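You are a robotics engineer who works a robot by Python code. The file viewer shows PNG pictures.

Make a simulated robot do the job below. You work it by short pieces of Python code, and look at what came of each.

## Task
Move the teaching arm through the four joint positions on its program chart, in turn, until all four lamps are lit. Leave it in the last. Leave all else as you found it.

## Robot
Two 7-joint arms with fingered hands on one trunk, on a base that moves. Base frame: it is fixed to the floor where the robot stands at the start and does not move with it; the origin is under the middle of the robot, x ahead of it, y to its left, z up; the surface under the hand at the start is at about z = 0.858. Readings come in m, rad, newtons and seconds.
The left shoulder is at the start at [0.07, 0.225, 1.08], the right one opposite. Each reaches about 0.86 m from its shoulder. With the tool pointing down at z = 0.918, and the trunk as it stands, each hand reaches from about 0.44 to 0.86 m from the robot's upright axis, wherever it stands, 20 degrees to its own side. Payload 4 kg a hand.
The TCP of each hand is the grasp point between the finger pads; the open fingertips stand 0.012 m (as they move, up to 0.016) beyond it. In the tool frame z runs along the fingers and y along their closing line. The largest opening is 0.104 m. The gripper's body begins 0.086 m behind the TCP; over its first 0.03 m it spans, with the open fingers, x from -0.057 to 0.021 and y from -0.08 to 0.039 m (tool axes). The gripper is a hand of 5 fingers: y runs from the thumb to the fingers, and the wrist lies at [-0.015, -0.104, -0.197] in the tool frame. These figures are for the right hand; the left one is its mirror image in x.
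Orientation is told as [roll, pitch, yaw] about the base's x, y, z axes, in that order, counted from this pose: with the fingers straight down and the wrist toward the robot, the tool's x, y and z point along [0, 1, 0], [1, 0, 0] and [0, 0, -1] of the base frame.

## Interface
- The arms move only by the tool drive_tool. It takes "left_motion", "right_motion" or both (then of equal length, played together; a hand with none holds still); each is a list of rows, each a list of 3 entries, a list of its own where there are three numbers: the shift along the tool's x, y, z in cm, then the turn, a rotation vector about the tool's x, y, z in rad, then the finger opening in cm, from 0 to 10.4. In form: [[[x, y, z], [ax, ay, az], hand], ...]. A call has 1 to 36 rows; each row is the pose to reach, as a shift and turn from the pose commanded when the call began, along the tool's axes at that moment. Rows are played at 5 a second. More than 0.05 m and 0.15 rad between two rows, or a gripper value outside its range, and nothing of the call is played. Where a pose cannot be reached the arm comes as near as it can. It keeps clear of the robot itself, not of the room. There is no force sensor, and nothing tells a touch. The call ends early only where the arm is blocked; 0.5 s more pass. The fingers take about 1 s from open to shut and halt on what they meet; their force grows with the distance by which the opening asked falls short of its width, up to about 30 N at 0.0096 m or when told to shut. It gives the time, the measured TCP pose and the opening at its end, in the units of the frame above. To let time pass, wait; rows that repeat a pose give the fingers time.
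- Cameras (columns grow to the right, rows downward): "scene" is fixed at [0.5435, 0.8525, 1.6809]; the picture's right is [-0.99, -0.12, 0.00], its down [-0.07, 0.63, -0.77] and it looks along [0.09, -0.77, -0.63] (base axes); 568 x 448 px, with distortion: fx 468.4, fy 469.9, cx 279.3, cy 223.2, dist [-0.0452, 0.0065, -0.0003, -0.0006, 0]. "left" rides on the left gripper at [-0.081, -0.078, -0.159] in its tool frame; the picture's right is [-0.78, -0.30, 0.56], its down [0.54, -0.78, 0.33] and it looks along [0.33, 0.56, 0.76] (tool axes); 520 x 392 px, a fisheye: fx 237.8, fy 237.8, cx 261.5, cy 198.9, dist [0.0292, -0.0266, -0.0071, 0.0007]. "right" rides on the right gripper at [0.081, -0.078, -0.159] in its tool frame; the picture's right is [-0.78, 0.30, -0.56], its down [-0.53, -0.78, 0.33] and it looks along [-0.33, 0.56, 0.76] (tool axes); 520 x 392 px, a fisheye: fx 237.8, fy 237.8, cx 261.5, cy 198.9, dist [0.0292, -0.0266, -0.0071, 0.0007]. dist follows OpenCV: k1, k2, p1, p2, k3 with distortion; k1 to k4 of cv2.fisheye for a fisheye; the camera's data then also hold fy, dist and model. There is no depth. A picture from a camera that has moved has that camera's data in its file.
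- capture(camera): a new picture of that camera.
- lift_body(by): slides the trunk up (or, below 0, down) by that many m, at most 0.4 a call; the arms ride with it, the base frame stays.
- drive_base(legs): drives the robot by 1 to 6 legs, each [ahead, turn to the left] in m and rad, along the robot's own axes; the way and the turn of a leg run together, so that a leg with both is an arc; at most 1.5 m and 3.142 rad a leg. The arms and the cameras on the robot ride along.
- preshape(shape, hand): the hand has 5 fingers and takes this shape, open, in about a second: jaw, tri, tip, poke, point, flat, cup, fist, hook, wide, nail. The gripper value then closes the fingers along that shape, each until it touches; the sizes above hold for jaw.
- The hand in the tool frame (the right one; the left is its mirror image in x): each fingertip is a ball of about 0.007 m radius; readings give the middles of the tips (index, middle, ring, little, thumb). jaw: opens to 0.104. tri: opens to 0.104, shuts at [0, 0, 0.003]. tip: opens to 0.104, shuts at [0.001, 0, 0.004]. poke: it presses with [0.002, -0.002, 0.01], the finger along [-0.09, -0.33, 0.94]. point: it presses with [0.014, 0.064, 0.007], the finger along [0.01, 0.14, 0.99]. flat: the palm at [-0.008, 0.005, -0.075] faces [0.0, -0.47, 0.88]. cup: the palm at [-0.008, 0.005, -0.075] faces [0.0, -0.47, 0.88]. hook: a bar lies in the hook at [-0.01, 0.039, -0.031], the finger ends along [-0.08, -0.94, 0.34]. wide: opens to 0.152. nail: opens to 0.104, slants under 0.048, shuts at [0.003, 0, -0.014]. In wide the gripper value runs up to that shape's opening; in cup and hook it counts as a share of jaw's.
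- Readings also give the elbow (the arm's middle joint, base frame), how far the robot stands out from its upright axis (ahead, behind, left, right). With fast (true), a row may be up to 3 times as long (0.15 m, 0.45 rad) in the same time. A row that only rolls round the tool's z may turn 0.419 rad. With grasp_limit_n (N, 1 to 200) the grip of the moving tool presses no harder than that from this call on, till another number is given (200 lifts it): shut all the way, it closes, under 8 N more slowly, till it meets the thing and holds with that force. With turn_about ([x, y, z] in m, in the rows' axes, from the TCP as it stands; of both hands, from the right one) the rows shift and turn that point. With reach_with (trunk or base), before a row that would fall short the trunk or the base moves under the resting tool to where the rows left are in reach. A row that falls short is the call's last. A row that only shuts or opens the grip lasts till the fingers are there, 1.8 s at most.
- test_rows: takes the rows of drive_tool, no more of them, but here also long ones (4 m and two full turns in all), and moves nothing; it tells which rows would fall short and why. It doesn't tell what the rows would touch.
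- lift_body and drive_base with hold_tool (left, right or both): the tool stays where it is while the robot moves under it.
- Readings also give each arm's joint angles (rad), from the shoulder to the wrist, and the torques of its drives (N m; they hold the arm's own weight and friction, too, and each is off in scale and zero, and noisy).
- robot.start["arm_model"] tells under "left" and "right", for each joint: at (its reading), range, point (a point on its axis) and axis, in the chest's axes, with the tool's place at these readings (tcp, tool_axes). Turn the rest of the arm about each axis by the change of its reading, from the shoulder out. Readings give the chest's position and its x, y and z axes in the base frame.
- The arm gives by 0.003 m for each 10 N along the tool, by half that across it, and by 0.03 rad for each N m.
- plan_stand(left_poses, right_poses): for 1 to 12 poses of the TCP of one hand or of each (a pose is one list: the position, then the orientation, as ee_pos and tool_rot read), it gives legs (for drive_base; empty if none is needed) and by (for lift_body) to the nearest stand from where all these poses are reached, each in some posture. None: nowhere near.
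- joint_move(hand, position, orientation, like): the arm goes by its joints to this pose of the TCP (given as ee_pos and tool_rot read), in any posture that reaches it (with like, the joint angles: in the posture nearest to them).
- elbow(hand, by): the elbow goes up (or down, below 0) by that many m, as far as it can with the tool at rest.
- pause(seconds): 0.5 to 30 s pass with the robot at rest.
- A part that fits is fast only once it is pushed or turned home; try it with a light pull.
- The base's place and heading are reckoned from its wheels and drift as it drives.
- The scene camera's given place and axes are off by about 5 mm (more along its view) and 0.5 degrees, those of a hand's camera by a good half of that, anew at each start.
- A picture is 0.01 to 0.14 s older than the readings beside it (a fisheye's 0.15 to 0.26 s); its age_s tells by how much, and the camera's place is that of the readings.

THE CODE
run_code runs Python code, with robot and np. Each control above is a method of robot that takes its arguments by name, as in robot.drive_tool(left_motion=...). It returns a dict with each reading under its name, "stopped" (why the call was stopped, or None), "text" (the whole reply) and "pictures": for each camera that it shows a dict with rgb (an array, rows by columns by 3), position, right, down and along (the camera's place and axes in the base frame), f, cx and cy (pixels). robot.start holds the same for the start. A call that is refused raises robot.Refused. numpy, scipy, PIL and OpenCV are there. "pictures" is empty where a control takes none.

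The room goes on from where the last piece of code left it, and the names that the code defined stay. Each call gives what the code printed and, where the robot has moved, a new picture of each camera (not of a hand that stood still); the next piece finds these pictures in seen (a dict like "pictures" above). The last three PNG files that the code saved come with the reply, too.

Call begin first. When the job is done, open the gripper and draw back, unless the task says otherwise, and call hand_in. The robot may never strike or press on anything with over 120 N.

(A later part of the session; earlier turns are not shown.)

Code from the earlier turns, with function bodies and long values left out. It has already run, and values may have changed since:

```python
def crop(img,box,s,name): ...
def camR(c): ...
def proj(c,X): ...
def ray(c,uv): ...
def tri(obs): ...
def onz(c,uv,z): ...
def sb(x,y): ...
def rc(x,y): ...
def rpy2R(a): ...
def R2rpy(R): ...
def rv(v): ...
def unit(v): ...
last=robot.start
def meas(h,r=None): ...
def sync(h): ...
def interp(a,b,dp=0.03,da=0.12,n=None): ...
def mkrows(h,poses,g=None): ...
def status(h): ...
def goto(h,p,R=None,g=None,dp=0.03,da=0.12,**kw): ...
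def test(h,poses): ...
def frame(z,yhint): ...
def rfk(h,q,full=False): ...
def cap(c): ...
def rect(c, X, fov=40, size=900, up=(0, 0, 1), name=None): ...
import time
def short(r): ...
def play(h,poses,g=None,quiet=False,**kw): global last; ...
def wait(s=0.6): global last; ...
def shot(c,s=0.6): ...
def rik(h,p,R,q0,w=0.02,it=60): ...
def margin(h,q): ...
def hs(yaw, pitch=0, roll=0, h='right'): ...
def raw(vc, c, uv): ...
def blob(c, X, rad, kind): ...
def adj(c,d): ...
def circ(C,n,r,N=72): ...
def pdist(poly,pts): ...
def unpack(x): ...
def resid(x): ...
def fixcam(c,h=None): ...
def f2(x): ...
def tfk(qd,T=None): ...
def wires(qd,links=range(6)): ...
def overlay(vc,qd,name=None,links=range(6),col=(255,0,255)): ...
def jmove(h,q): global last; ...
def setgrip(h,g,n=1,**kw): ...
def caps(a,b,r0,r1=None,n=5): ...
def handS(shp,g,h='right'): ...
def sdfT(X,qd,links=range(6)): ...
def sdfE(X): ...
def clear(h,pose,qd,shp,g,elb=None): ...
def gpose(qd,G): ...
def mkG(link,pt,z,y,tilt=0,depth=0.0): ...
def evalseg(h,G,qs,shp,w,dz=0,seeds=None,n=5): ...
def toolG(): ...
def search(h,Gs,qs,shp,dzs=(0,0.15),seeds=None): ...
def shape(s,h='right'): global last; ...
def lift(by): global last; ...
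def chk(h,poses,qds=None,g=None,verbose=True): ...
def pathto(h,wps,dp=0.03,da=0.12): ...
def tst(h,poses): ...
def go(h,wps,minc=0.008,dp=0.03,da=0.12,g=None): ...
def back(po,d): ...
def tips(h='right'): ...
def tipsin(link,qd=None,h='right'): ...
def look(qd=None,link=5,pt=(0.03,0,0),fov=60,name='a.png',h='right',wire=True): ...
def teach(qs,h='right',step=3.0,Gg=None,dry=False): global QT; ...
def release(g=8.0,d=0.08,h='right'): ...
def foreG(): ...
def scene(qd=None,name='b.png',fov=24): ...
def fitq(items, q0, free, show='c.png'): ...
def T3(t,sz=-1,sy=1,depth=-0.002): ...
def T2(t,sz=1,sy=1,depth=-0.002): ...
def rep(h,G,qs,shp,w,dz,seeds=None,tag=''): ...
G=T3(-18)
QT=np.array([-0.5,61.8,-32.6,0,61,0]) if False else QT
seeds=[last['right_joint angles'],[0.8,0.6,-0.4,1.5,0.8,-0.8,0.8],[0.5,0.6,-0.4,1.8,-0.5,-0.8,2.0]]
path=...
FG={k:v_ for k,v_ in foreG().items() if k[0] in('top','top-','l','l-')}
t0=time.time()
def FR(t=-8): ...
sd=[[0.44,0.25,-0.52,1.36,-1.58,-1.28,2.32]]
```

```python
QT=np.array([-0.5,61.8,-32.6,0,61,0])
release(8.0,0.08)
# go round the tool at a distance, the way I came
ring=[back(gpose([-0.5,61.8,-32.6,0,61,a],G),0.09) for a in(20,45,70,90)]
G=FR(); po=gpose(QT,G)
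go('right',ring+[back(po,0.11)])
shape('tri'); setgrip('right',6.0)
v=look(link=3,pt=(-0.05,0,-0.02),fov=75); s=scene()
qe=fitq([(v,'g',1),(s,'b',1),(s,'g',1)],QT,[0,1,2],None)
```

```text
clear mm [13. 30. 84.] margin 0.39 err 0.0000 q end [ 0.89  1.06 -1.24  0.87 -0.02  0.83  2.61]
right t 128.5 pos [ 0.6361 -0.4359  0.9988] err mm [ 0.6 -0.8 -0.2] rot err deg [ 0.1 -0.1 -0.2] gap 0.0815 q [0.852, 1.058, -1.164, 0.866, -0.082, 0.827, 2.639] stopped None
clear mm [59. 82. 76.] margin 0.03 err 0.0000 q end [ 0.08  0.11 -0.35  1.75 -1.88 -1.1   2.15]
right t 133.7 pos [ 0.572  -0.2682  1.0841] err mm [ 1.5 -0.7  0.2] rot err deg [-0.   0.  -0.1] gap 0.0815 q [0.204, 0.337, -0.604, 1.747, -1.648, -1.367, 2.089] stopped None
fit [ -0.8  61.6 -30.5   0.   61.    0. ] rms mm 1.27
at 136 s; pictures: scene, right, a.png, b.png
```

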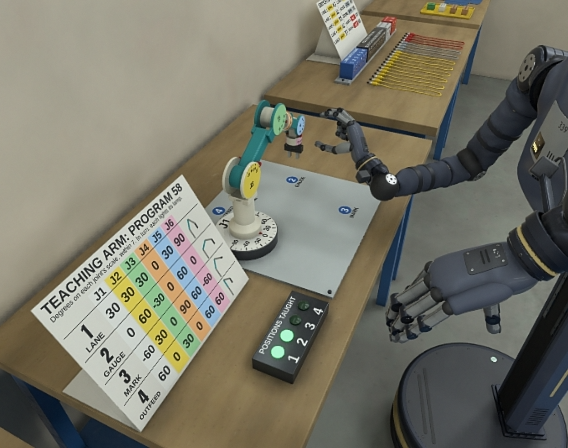

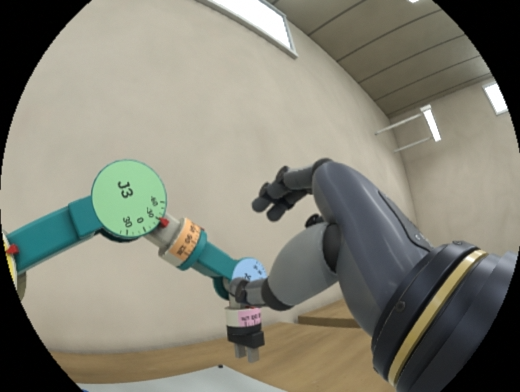

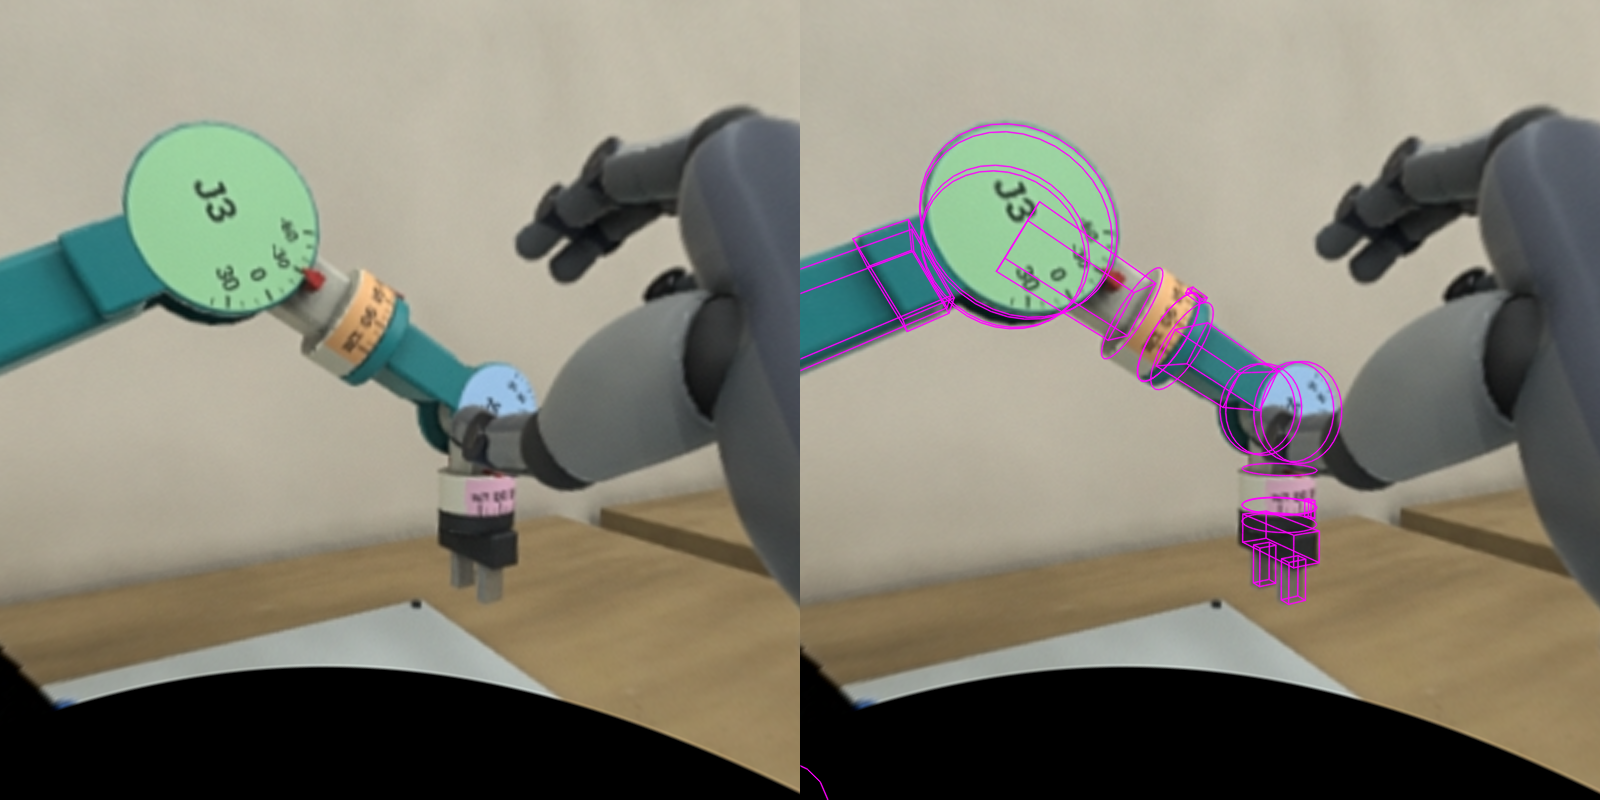

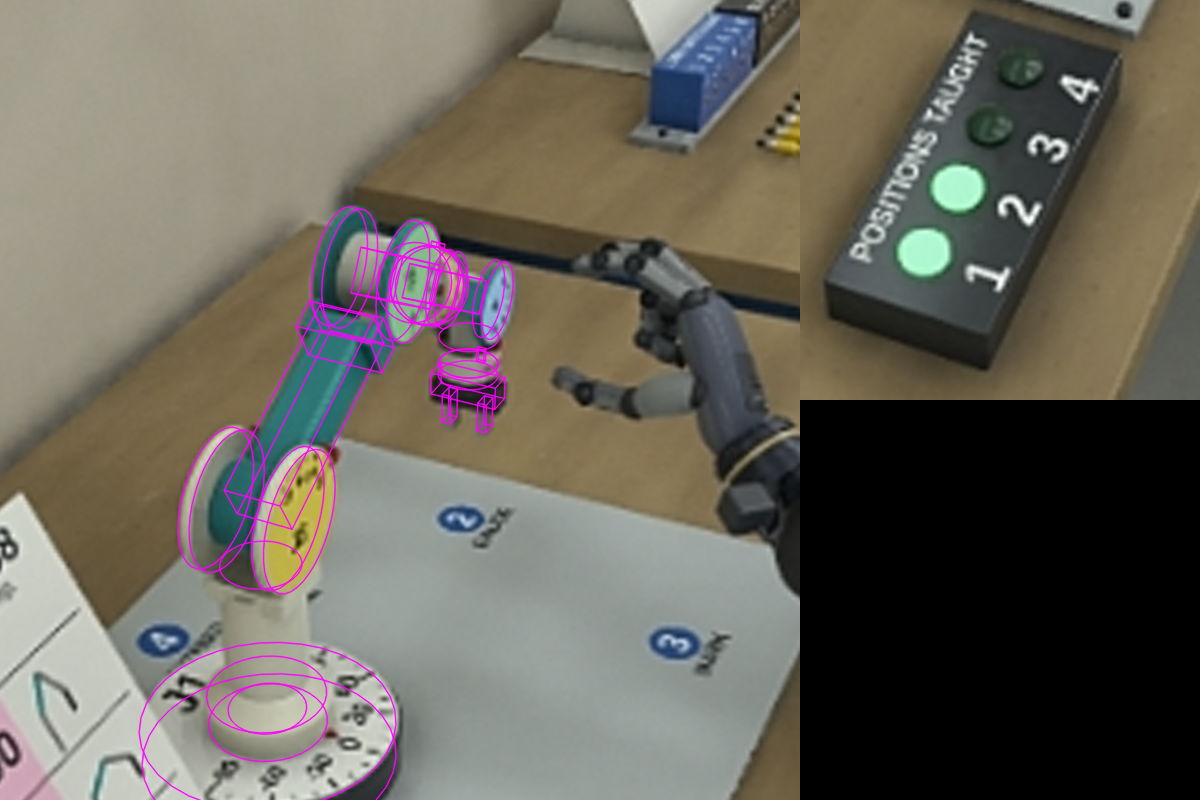

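```python
QT=np.array([-0.7,61.6,-31.8,0,61,0])
po=gpose(QT,G); go('right',[po],minc=0.002,dp=0.015)
wait(0.5); setgrip('right',3.6); setgrip('right',0,grasp_limit_n=25); status('right'); print(tipsin(3)[[0,1,4]])
teach([[0,29,-31,0,61,0]],step=2); print(last['right_joint torques'])
teach([[0,29.5,2,0,61,0],[0,30,0.5,0,61,0]],step=2); print(last['right_joint torques']); print(tipsin(3)[[0,1,4]])
v=look(link=3,pt=(-0.08,0,-0.02),fov=85); s=scene()
qe=fitq([(v,'g',1),(s,'g',1)],QT,[0,1],None)
```

```text
clear mm [ 5. 15. 75.] margin 0.66 err 0.0000 q end [ 0.43  0.31 -0.55  1.38 -1.59 -1.26  2.28]
right t 138.4 pos [ 0.6708 -0.3157  1.0766] err mm [ 1.9 -2.   0.6] rot err deg [-0.  -0.4  0.1] gap 0.059 q [0.436, 0.316, -0.553, 1.374, -1.595, -1.258, 2.295] stopped None
right t 141.3 pos [ 0.6699 -0.3162  1.0761] err mm [ 1.  -2.5  0.1] rot err deg [-0.1 -0.3 -0. ] gap 0.0249 q [0.435, 0.316, -0.553, 1.375, -1.595, -1.257, 2.293] stopped None
[[-0.0599  0.0071  0.019 ]
 [-0.0427  0.0037  0.02  ]
 [-0.0518  0.0053 -0.0176]]
clear mm [ 0. 15. 84.] margin 0.73 err 0.0000 q end [ 0.57  0.43 -0.6   1.63 -1.5  -0.96  1.61]
right t 145.2 pos [ 0.6888 -0.2651  1.2114] err mm [-0.4 -3.5  1.9] rot err deg [-0.  -0.3 -0.1] gap 0.0202 q [0.567, 0.431, -0.599, 1.635, -1.499, -0.965, 1.611] stopped None
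[13.27, -0.48, 2.53, 8.61, -1.93, 0.87, 0.09]
clear mm [ -2.  15. 100.] margin 0.58 err 0.0000 q end [ 0.56  0.19 -0.58  1.42 -1.56 -1.25  2.08]
right t 149.3 pos [ 0.6933 -0.2513  1.1483] err mm [-0.  -2.3  3.3] rot err deg [-0.3 -0.4 -0.2] gap 0.0214 q [0.557, 0.187, -0.565, 1.412, -1.576, -1.241, 2.086] stopped None
[11.0, -3.07, 0.72, 5.52, -0.78, 0.59, 0.12]
[[-0.0604  0.0057  0.0218]
 [-0.0442  0.003   0.0219]
 [-0.0536  0.0042 -0.0147]]
fit [ 0.1 30.9  0.5  0.  61.   0. ] rms mm 1.25
at 150 s; pictures: scene, right, a.png, b.png
```

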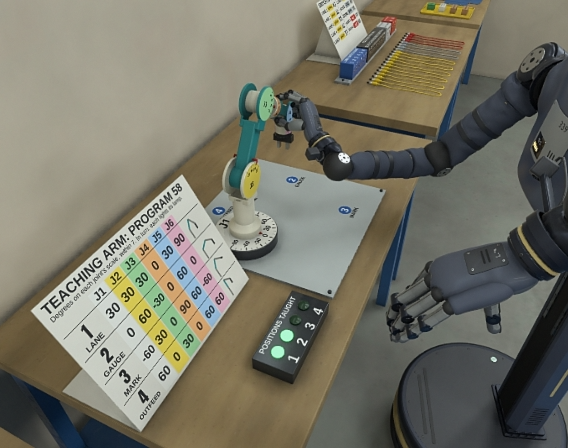

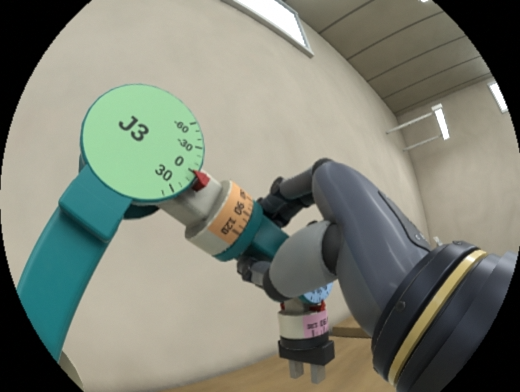

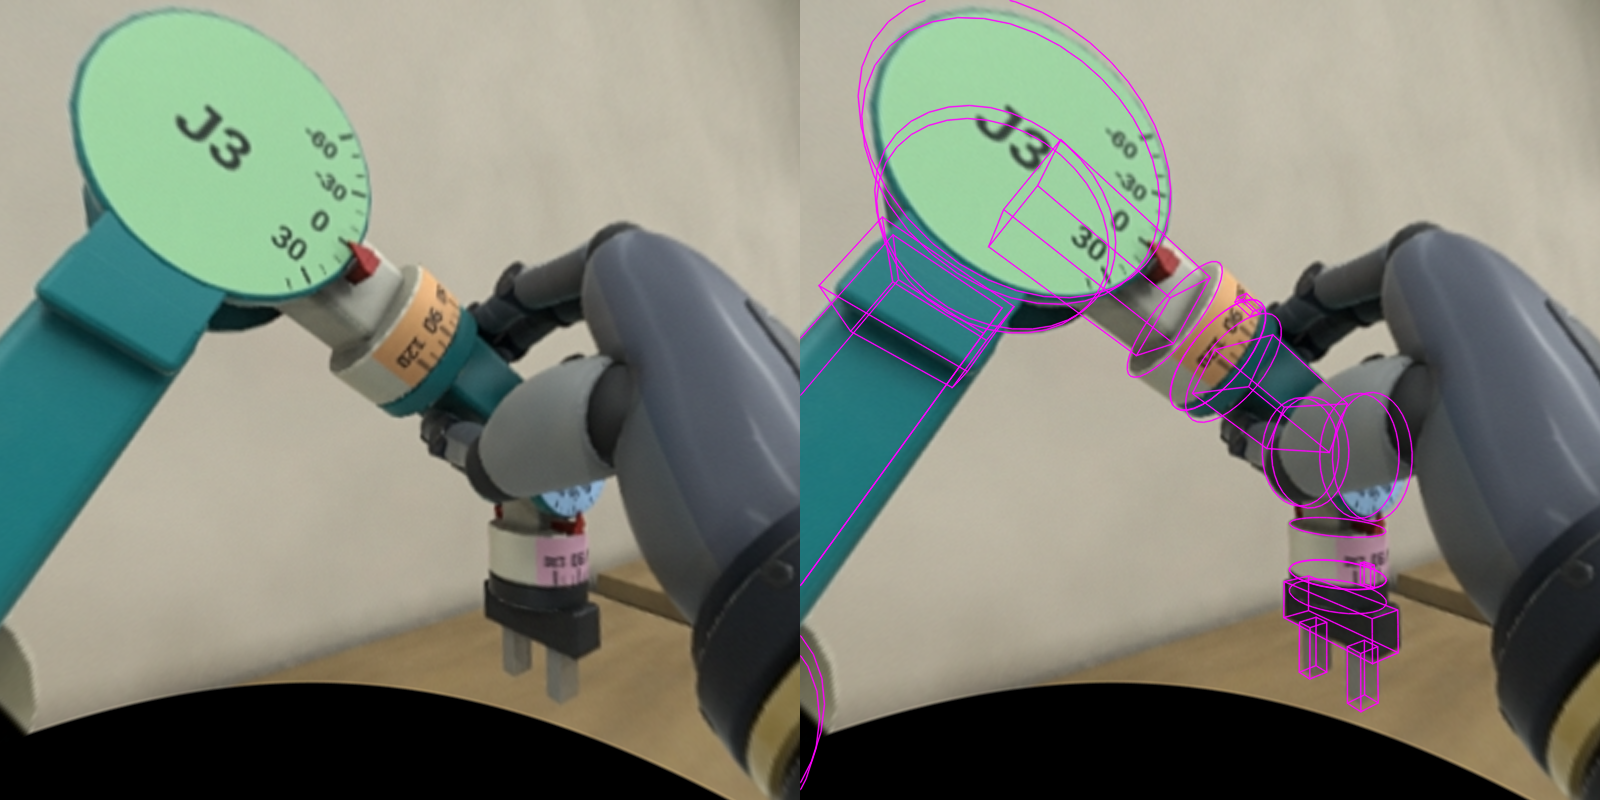

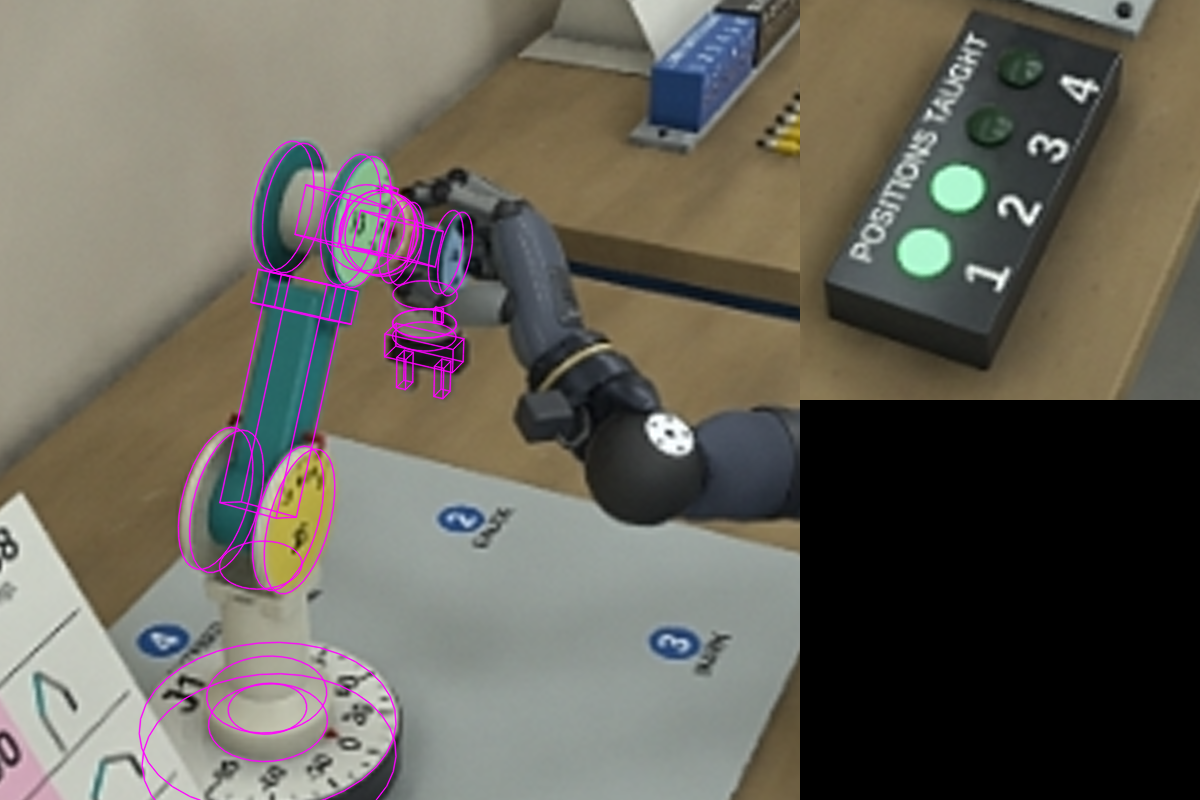

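```python
QT=np.array([0,30.5,-0.3,0,61,0])
release(6.0,0.11); lift(0.06); shape('tip'); setgrip('right',8.0)
G=T3(-18)
def ringp(a,d=0.09,Gg=None): q=QT.copy(); q[5]=a; return back(gpose(q,Gg or G),d)
go('right',[ringp(85,0.11)])
v1=look(link=3,pt=(0,0,-0.02),fov=60); s=cap('scene'); s=fixcam(s)
go('right',[ringp(65),ringp(45),ringp(20),ringp(0,0.07)])
v2=look(link=3,pt=(0,0,-0.02),fov=60,name='b.png')
qe=fitq([(v1,'b',1),(v2,'b',1),(s,'b',1),(s,'g',1)],QT,[0,1,2,3])
```

```text
clear mm [ 7. 33. 95.] margin 0.57 err 0.0000 q end [ 0.35  0.17 -0.64  1.77 -1.64 -1.34  1.88]
right t 153.6 pos [ 0.5933 -0.2027  1.1528] err mm [-0.5  0.   0. ] rot err deg [ 0.  -0.2 -0.2] gap 0.0597 q [0.386, 0.218, -0.698, 1.768, -1.595, -1.405, 1.878] stopped None
chest [0.0007, 0.0009, 1.3366]
clear mm [ 71. 108. 147.] margin 0.42 err 0.0000 q end [ 0.15  0.02 -0.32  1.87 -1.12 -1.39  2.46]
right t 161.1 pos [ 0.5722 -0.2684  1.0777] err mm [-2.6  1.7  1.9] rot err deg [ 0.1 -0.1 -0.5] gap 0.08 q [0.211, 0.162, -0.466, 1.869, -1.019, -1.555, 2.539] stopped None
clear mm [ 51.  72. 157.] margin 0.49 err 0.0000 q end [ 0.98  1.07 -1.42  1.12  0.21  0.55  2.48]
right t 164.8 pos [ 0.6575 -0.3581  1.0625] err mm [0.  0.9 0.3] rot err deg [0.2 0.4 0. ] gap 0.08 q [0.838, 1.049, -1.164, 1.126, -0.059, 0.538, 2.644] stopped None
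fit [-0.6 30.1  0.2  0.7 61.   0. ] rms mm 0.90
at 165 s; pictures: scene, right, left, a.png, b.png, c.png
```

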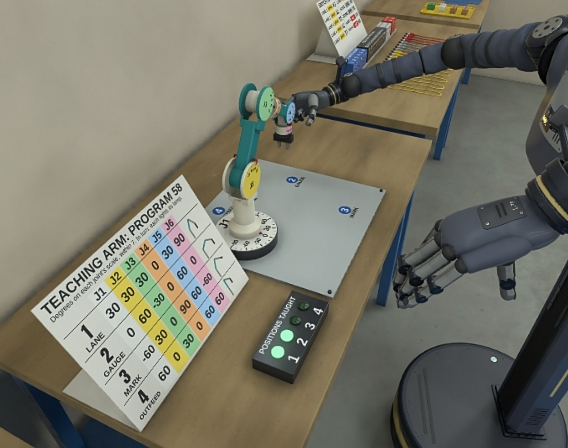

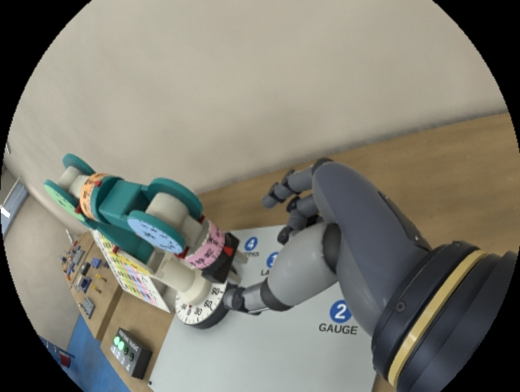

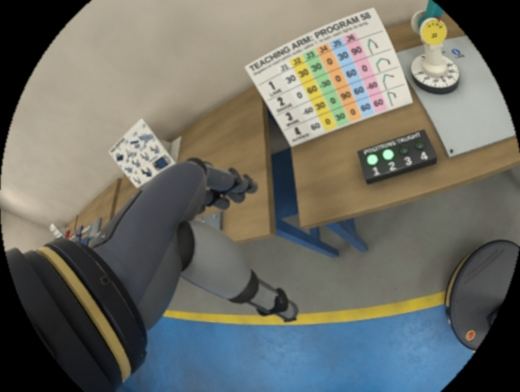

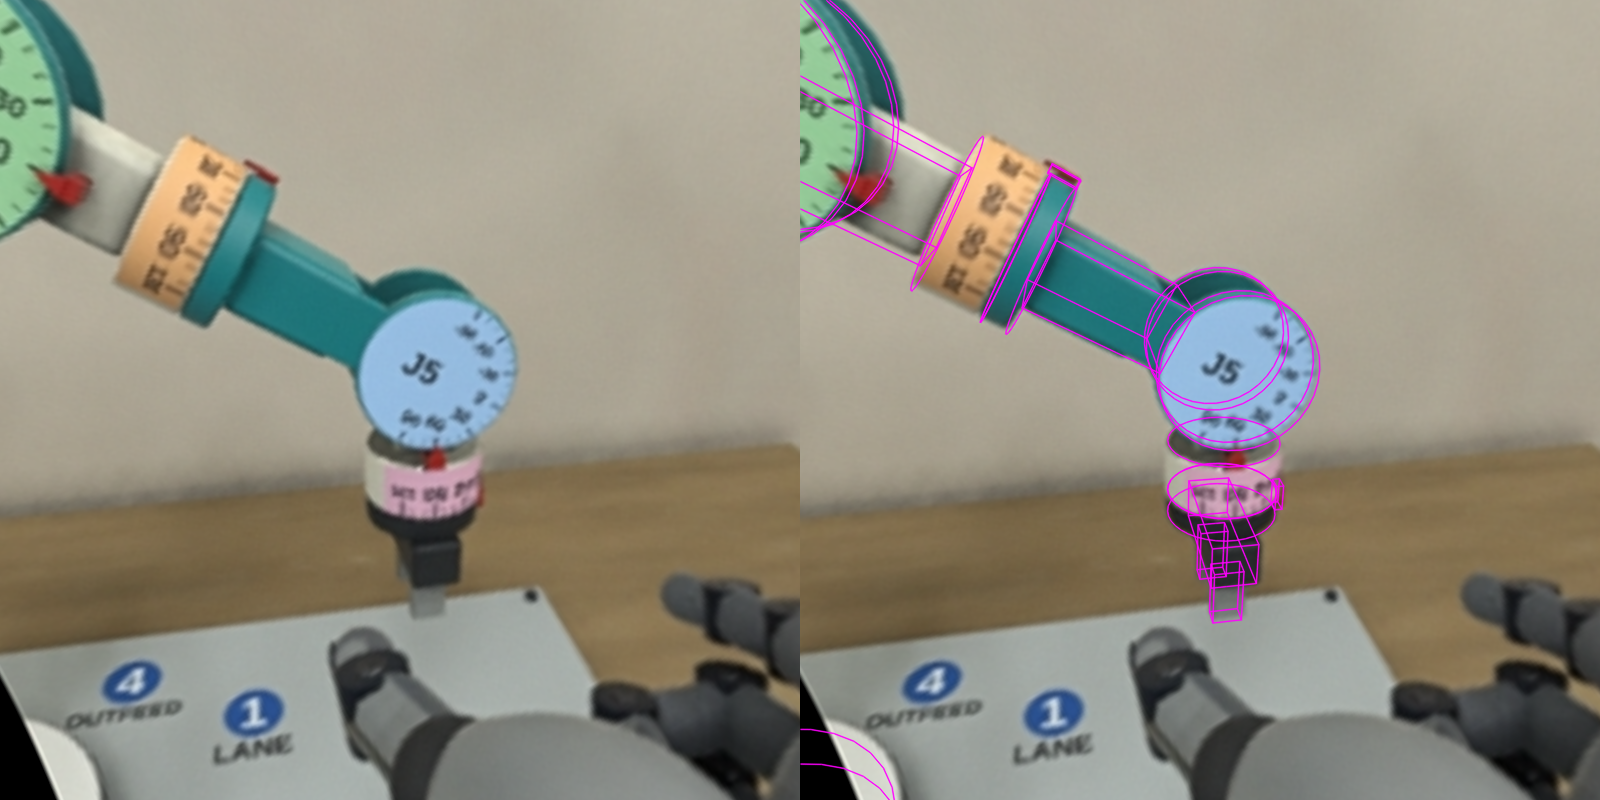

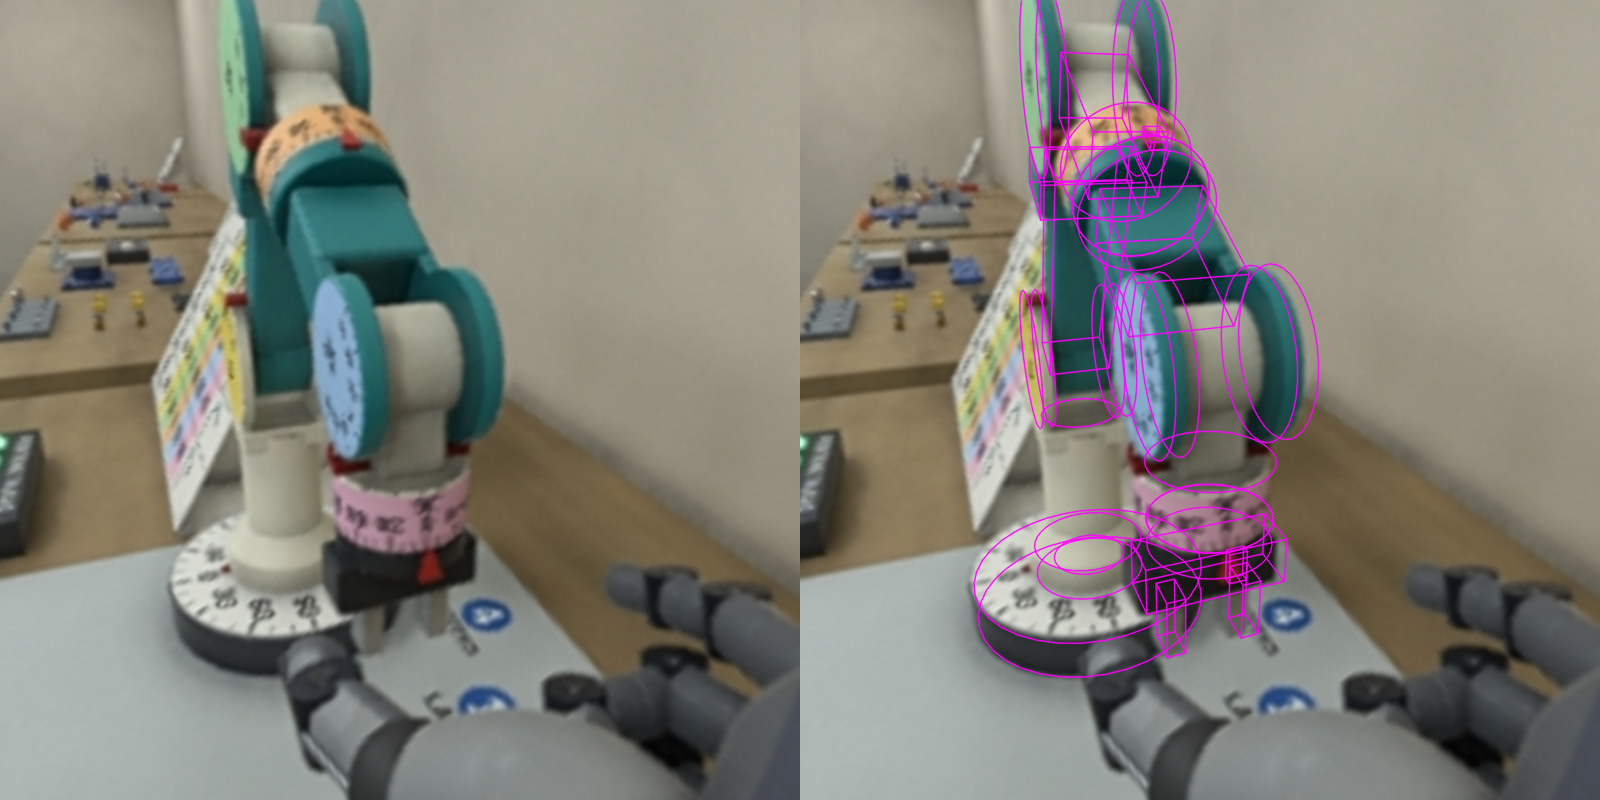

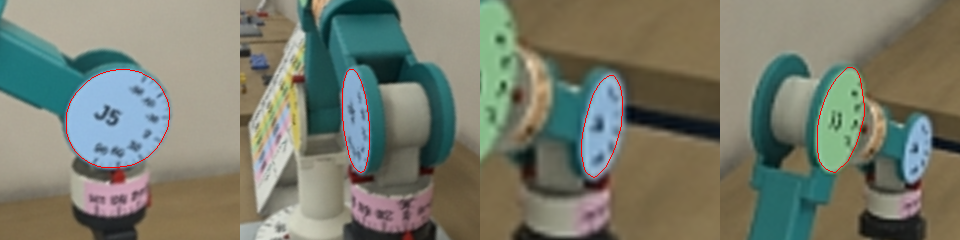

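```python
QT=np.array([-0.7,30.1,0.1,0.3,60.5,0])
po=gpose(QT,G); go('right',[po],minc=0.002,dp=0.012)
wait(0.5); setgrip('right',6.2); setgrip('right',0,grasp_limit_n=20); status('right'); print(tipsin(5)[[0,4]])
teach([[-30,30.1,0.1,0.3,60.5,-30]],step=2.5); print(tipsin(5)[[0,4]], last['right_elbow'])
v=look(); s=scene()
```

```text
clear mm [ 12.  12. 146.] margin 0.39 err 0.0000 q end [ 0.87  0.95 -1.25  1.18  0.09  0.37  2.48]
right t 167.0 pos [ 0.6749 -0.2925  1.0418] err mm [-1.   1.6 -0.8] rot err deg [ 0.1  0.3 -0.1] gap 0.08 q [0.815, 0.946, -1.154, 1.185, -0.056, 0.367, 2.588] stopped None
right t 170.0 pos [ 0.6749 -0.2927  1.0424] err mm [-1.   1.4 -0.2] rot err deg [ 0.2  0.4 -0.1] gap 0.0489 q [0.817, 0.946, -1.155, 1.187, -0.058, 0.365, 2.59] stopped None
[[ 0.0774  0.0324 -0.0028]
 [ 0.077  -0.0312 -0.0019]]
clear mm [ -2.  12. 146.] margin 0.46 err 0.0000 q end [ 0.44  1.08 -0.89  1.69  0.32  0.09  2.1 ]
right t 172.8 pos [ 0.5757 -0.2289  1.0425] err mm [-0.4 -0.5 -0.1] rot err deg [-0.1  0.3 -0.3] gap 0.0458 q [0.401, 1.07, -0.84, 1.705, 0.042, 0.073, 2.361] stopped None
[[ 0.0772  0.0336 -0.0011]
 [ 0.0766 -0.0295 -0.0001]] [0.1499, -0.5081, 1.1821]
at 173 s; pictures: scene, right, a.png, b.png
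```

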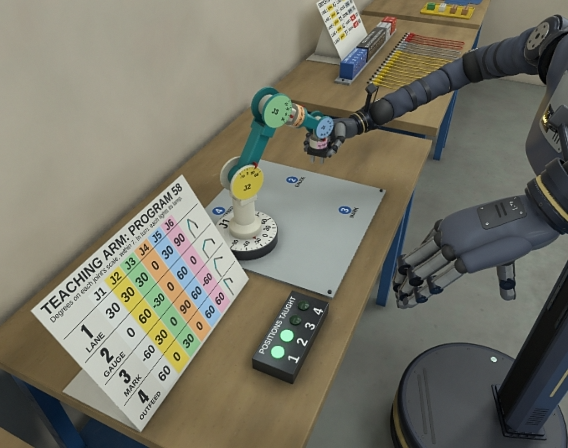

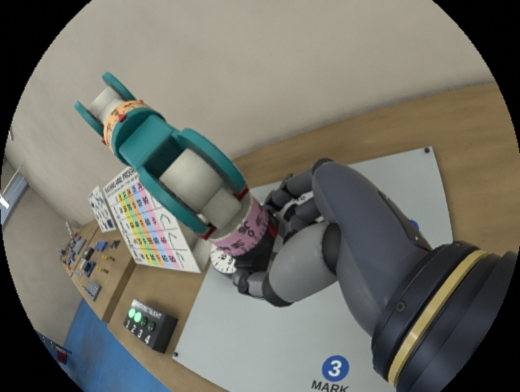

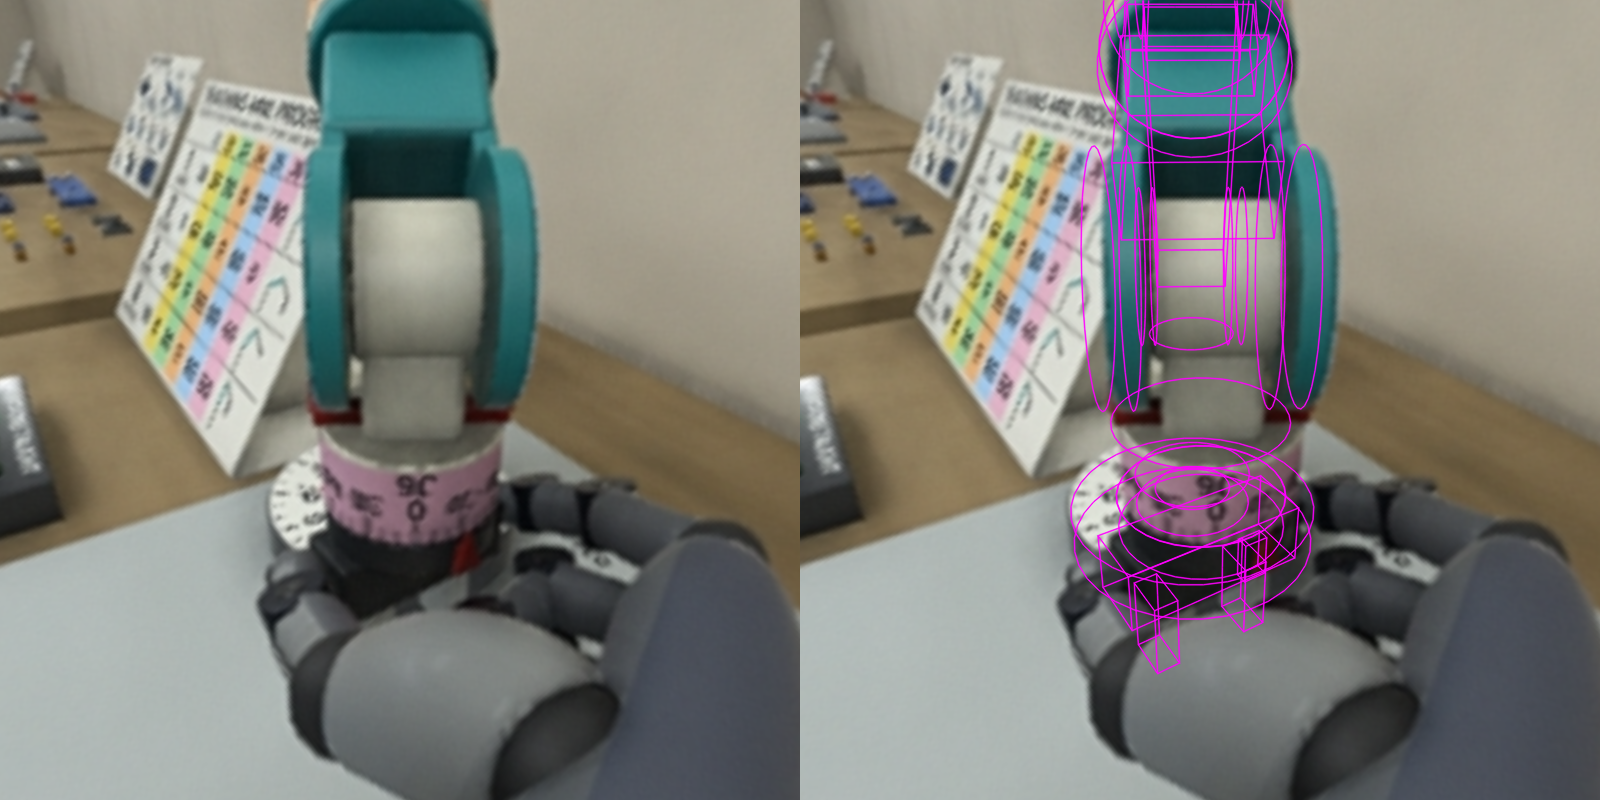

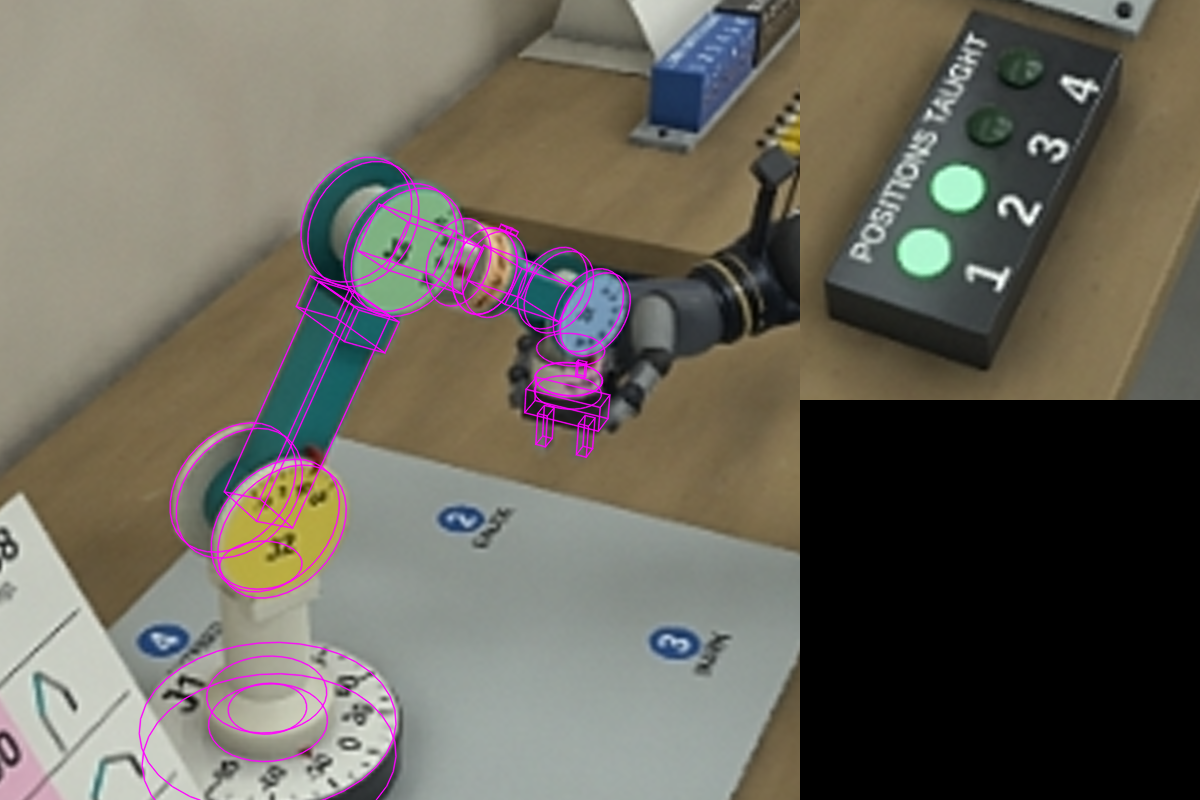

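```python
teach([[-60.8,30.1,0.1,0.3,60.5,-58]],step=2.5); print(tipsin(5)[[0,4]], last['right_elbow'])
teach([[-60.5,30.1,0.1,45,60.5,-58]],step=3); print(tipsin(5)[[0,4]], last['right_elbow'])
v=look(); s=scene()
```

```text
clear mm [ -3.  12. 146.] margin 0.51 err 0.0000 q end [ 0.09  0.78 -0.58  2.01  0.09 -0.31  1.99]
right t 176.4 pos [ 0.5187 -0.1156  1.0423] err mm [-1.   0.6 -0.3] rot err deg [ 0.1  0.2 -0.1] gap 0.0458 q [0.183, 0.866, -0.726, 2.009, -0.19, -0.319, 2.351] stopped None
[[ 0.0774  0.0326 -0.002 ]
 [ 0.0768 -0.0305 -0.0008]] [0.1261, -0.4685, 1.1223]
clear mm [ -3.  12. 150.] margin 0.28 err 0.0000 q end [ 0.11  0.67 -0.67  2.24 -0.5  -1.09  1.8 ]
right t 179.8 pos [ 0.5186 -0.164   1.0619] err mm [-0.4 -0.1  1.8] rot err deg [ 0.2  0.3 -0.2] gap 0.0446 q [0.232, 0.766, -0.817, 2.25, -0.49, -1.169, 1.922] stopped None
[[ 0.0758  0.0323 -0.    ]
 [ 0.0765 -0.0291  0.0015]] [0.1389, -0.444, 1.099]
at 180 s; pictures: scene, right, a.png, b.png
```

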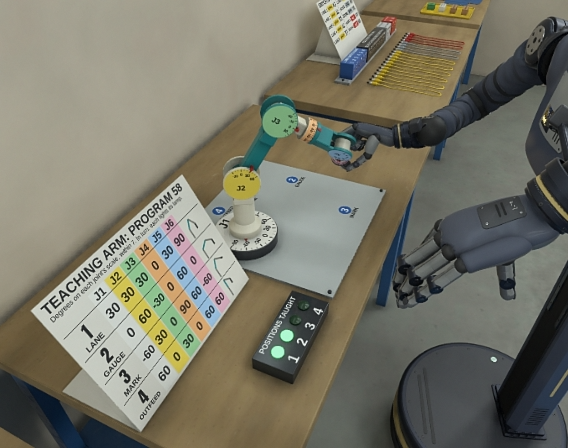

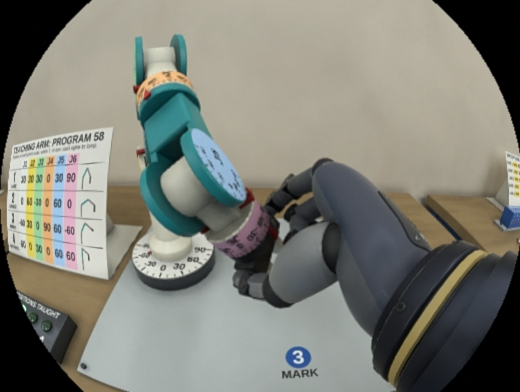

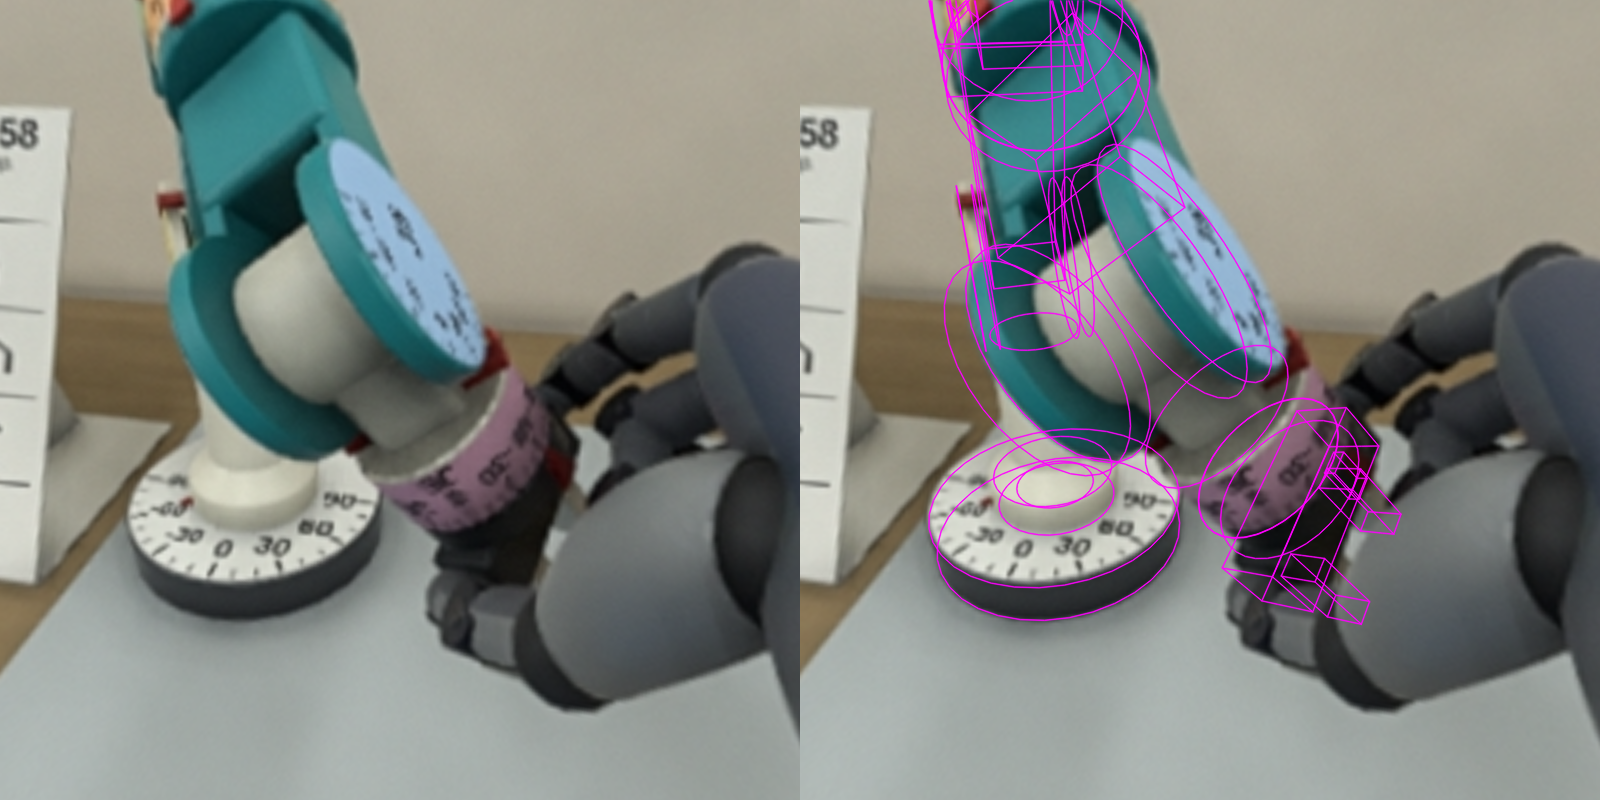

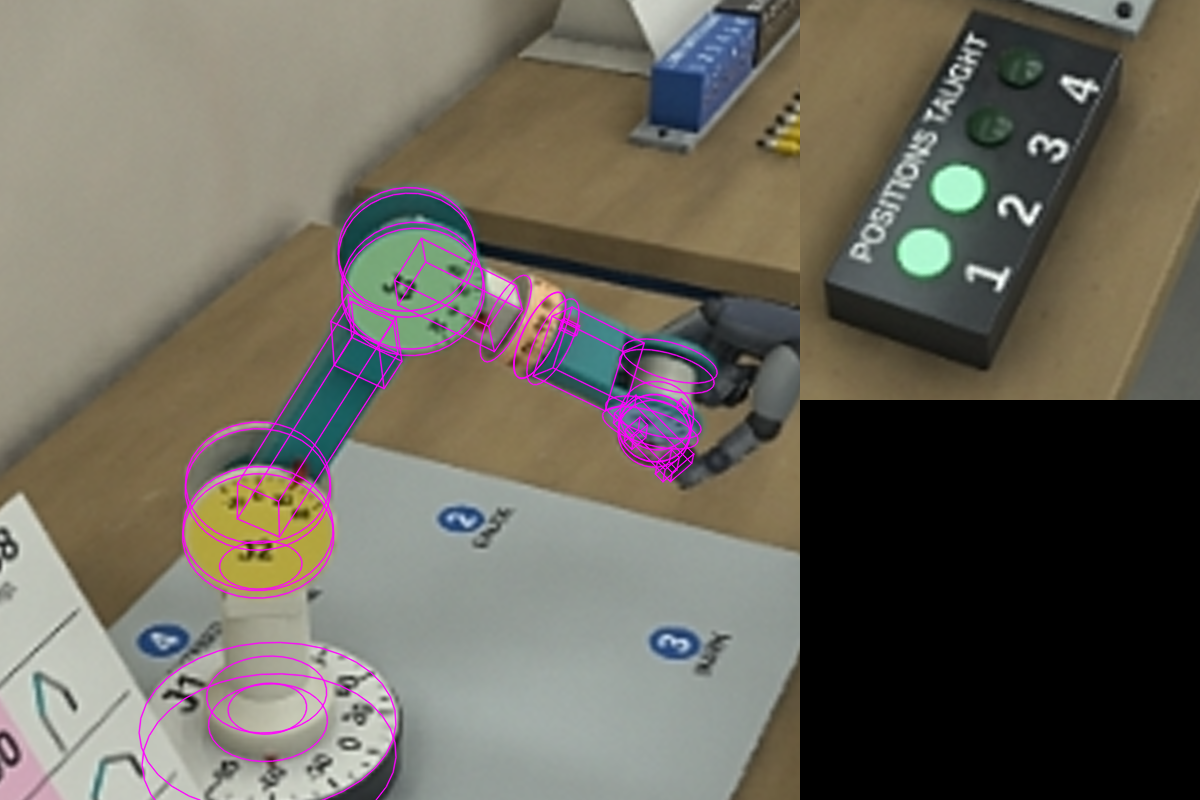

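```python
teach([[-60.8,30.1,0.1,91,60.5,-58]],step=3); print(tipsin(5)[[0,4]], last['right_elbow'])
wait(1.5)
v=look(); s=scene()
```

```text
clear mm [ -4.  12. 164.] margin 0.26 err 0.0000 q end [ 0.19  0.4  -0.89  2.14 -1.21 -1.56  1.3 ]
right t 184.0 pos [ 0.4984 -0.1843  1.1021] err mm [-0.   0.6  0.7] rot err deg [ 0.3  0.2 -0.3] gap 0.0447 q [0.333, 0.482, -1.051, 2.135, -1.133, -1.717, 1.363] stopped None
[[ 0.0766  0.032  -0.0022]
 [ 0.0757 -0.0299 -0.0003]] [0.1763, -0.3622, 1.0574]
at 186 s; pictures: scene, right, a.png, b.png
```

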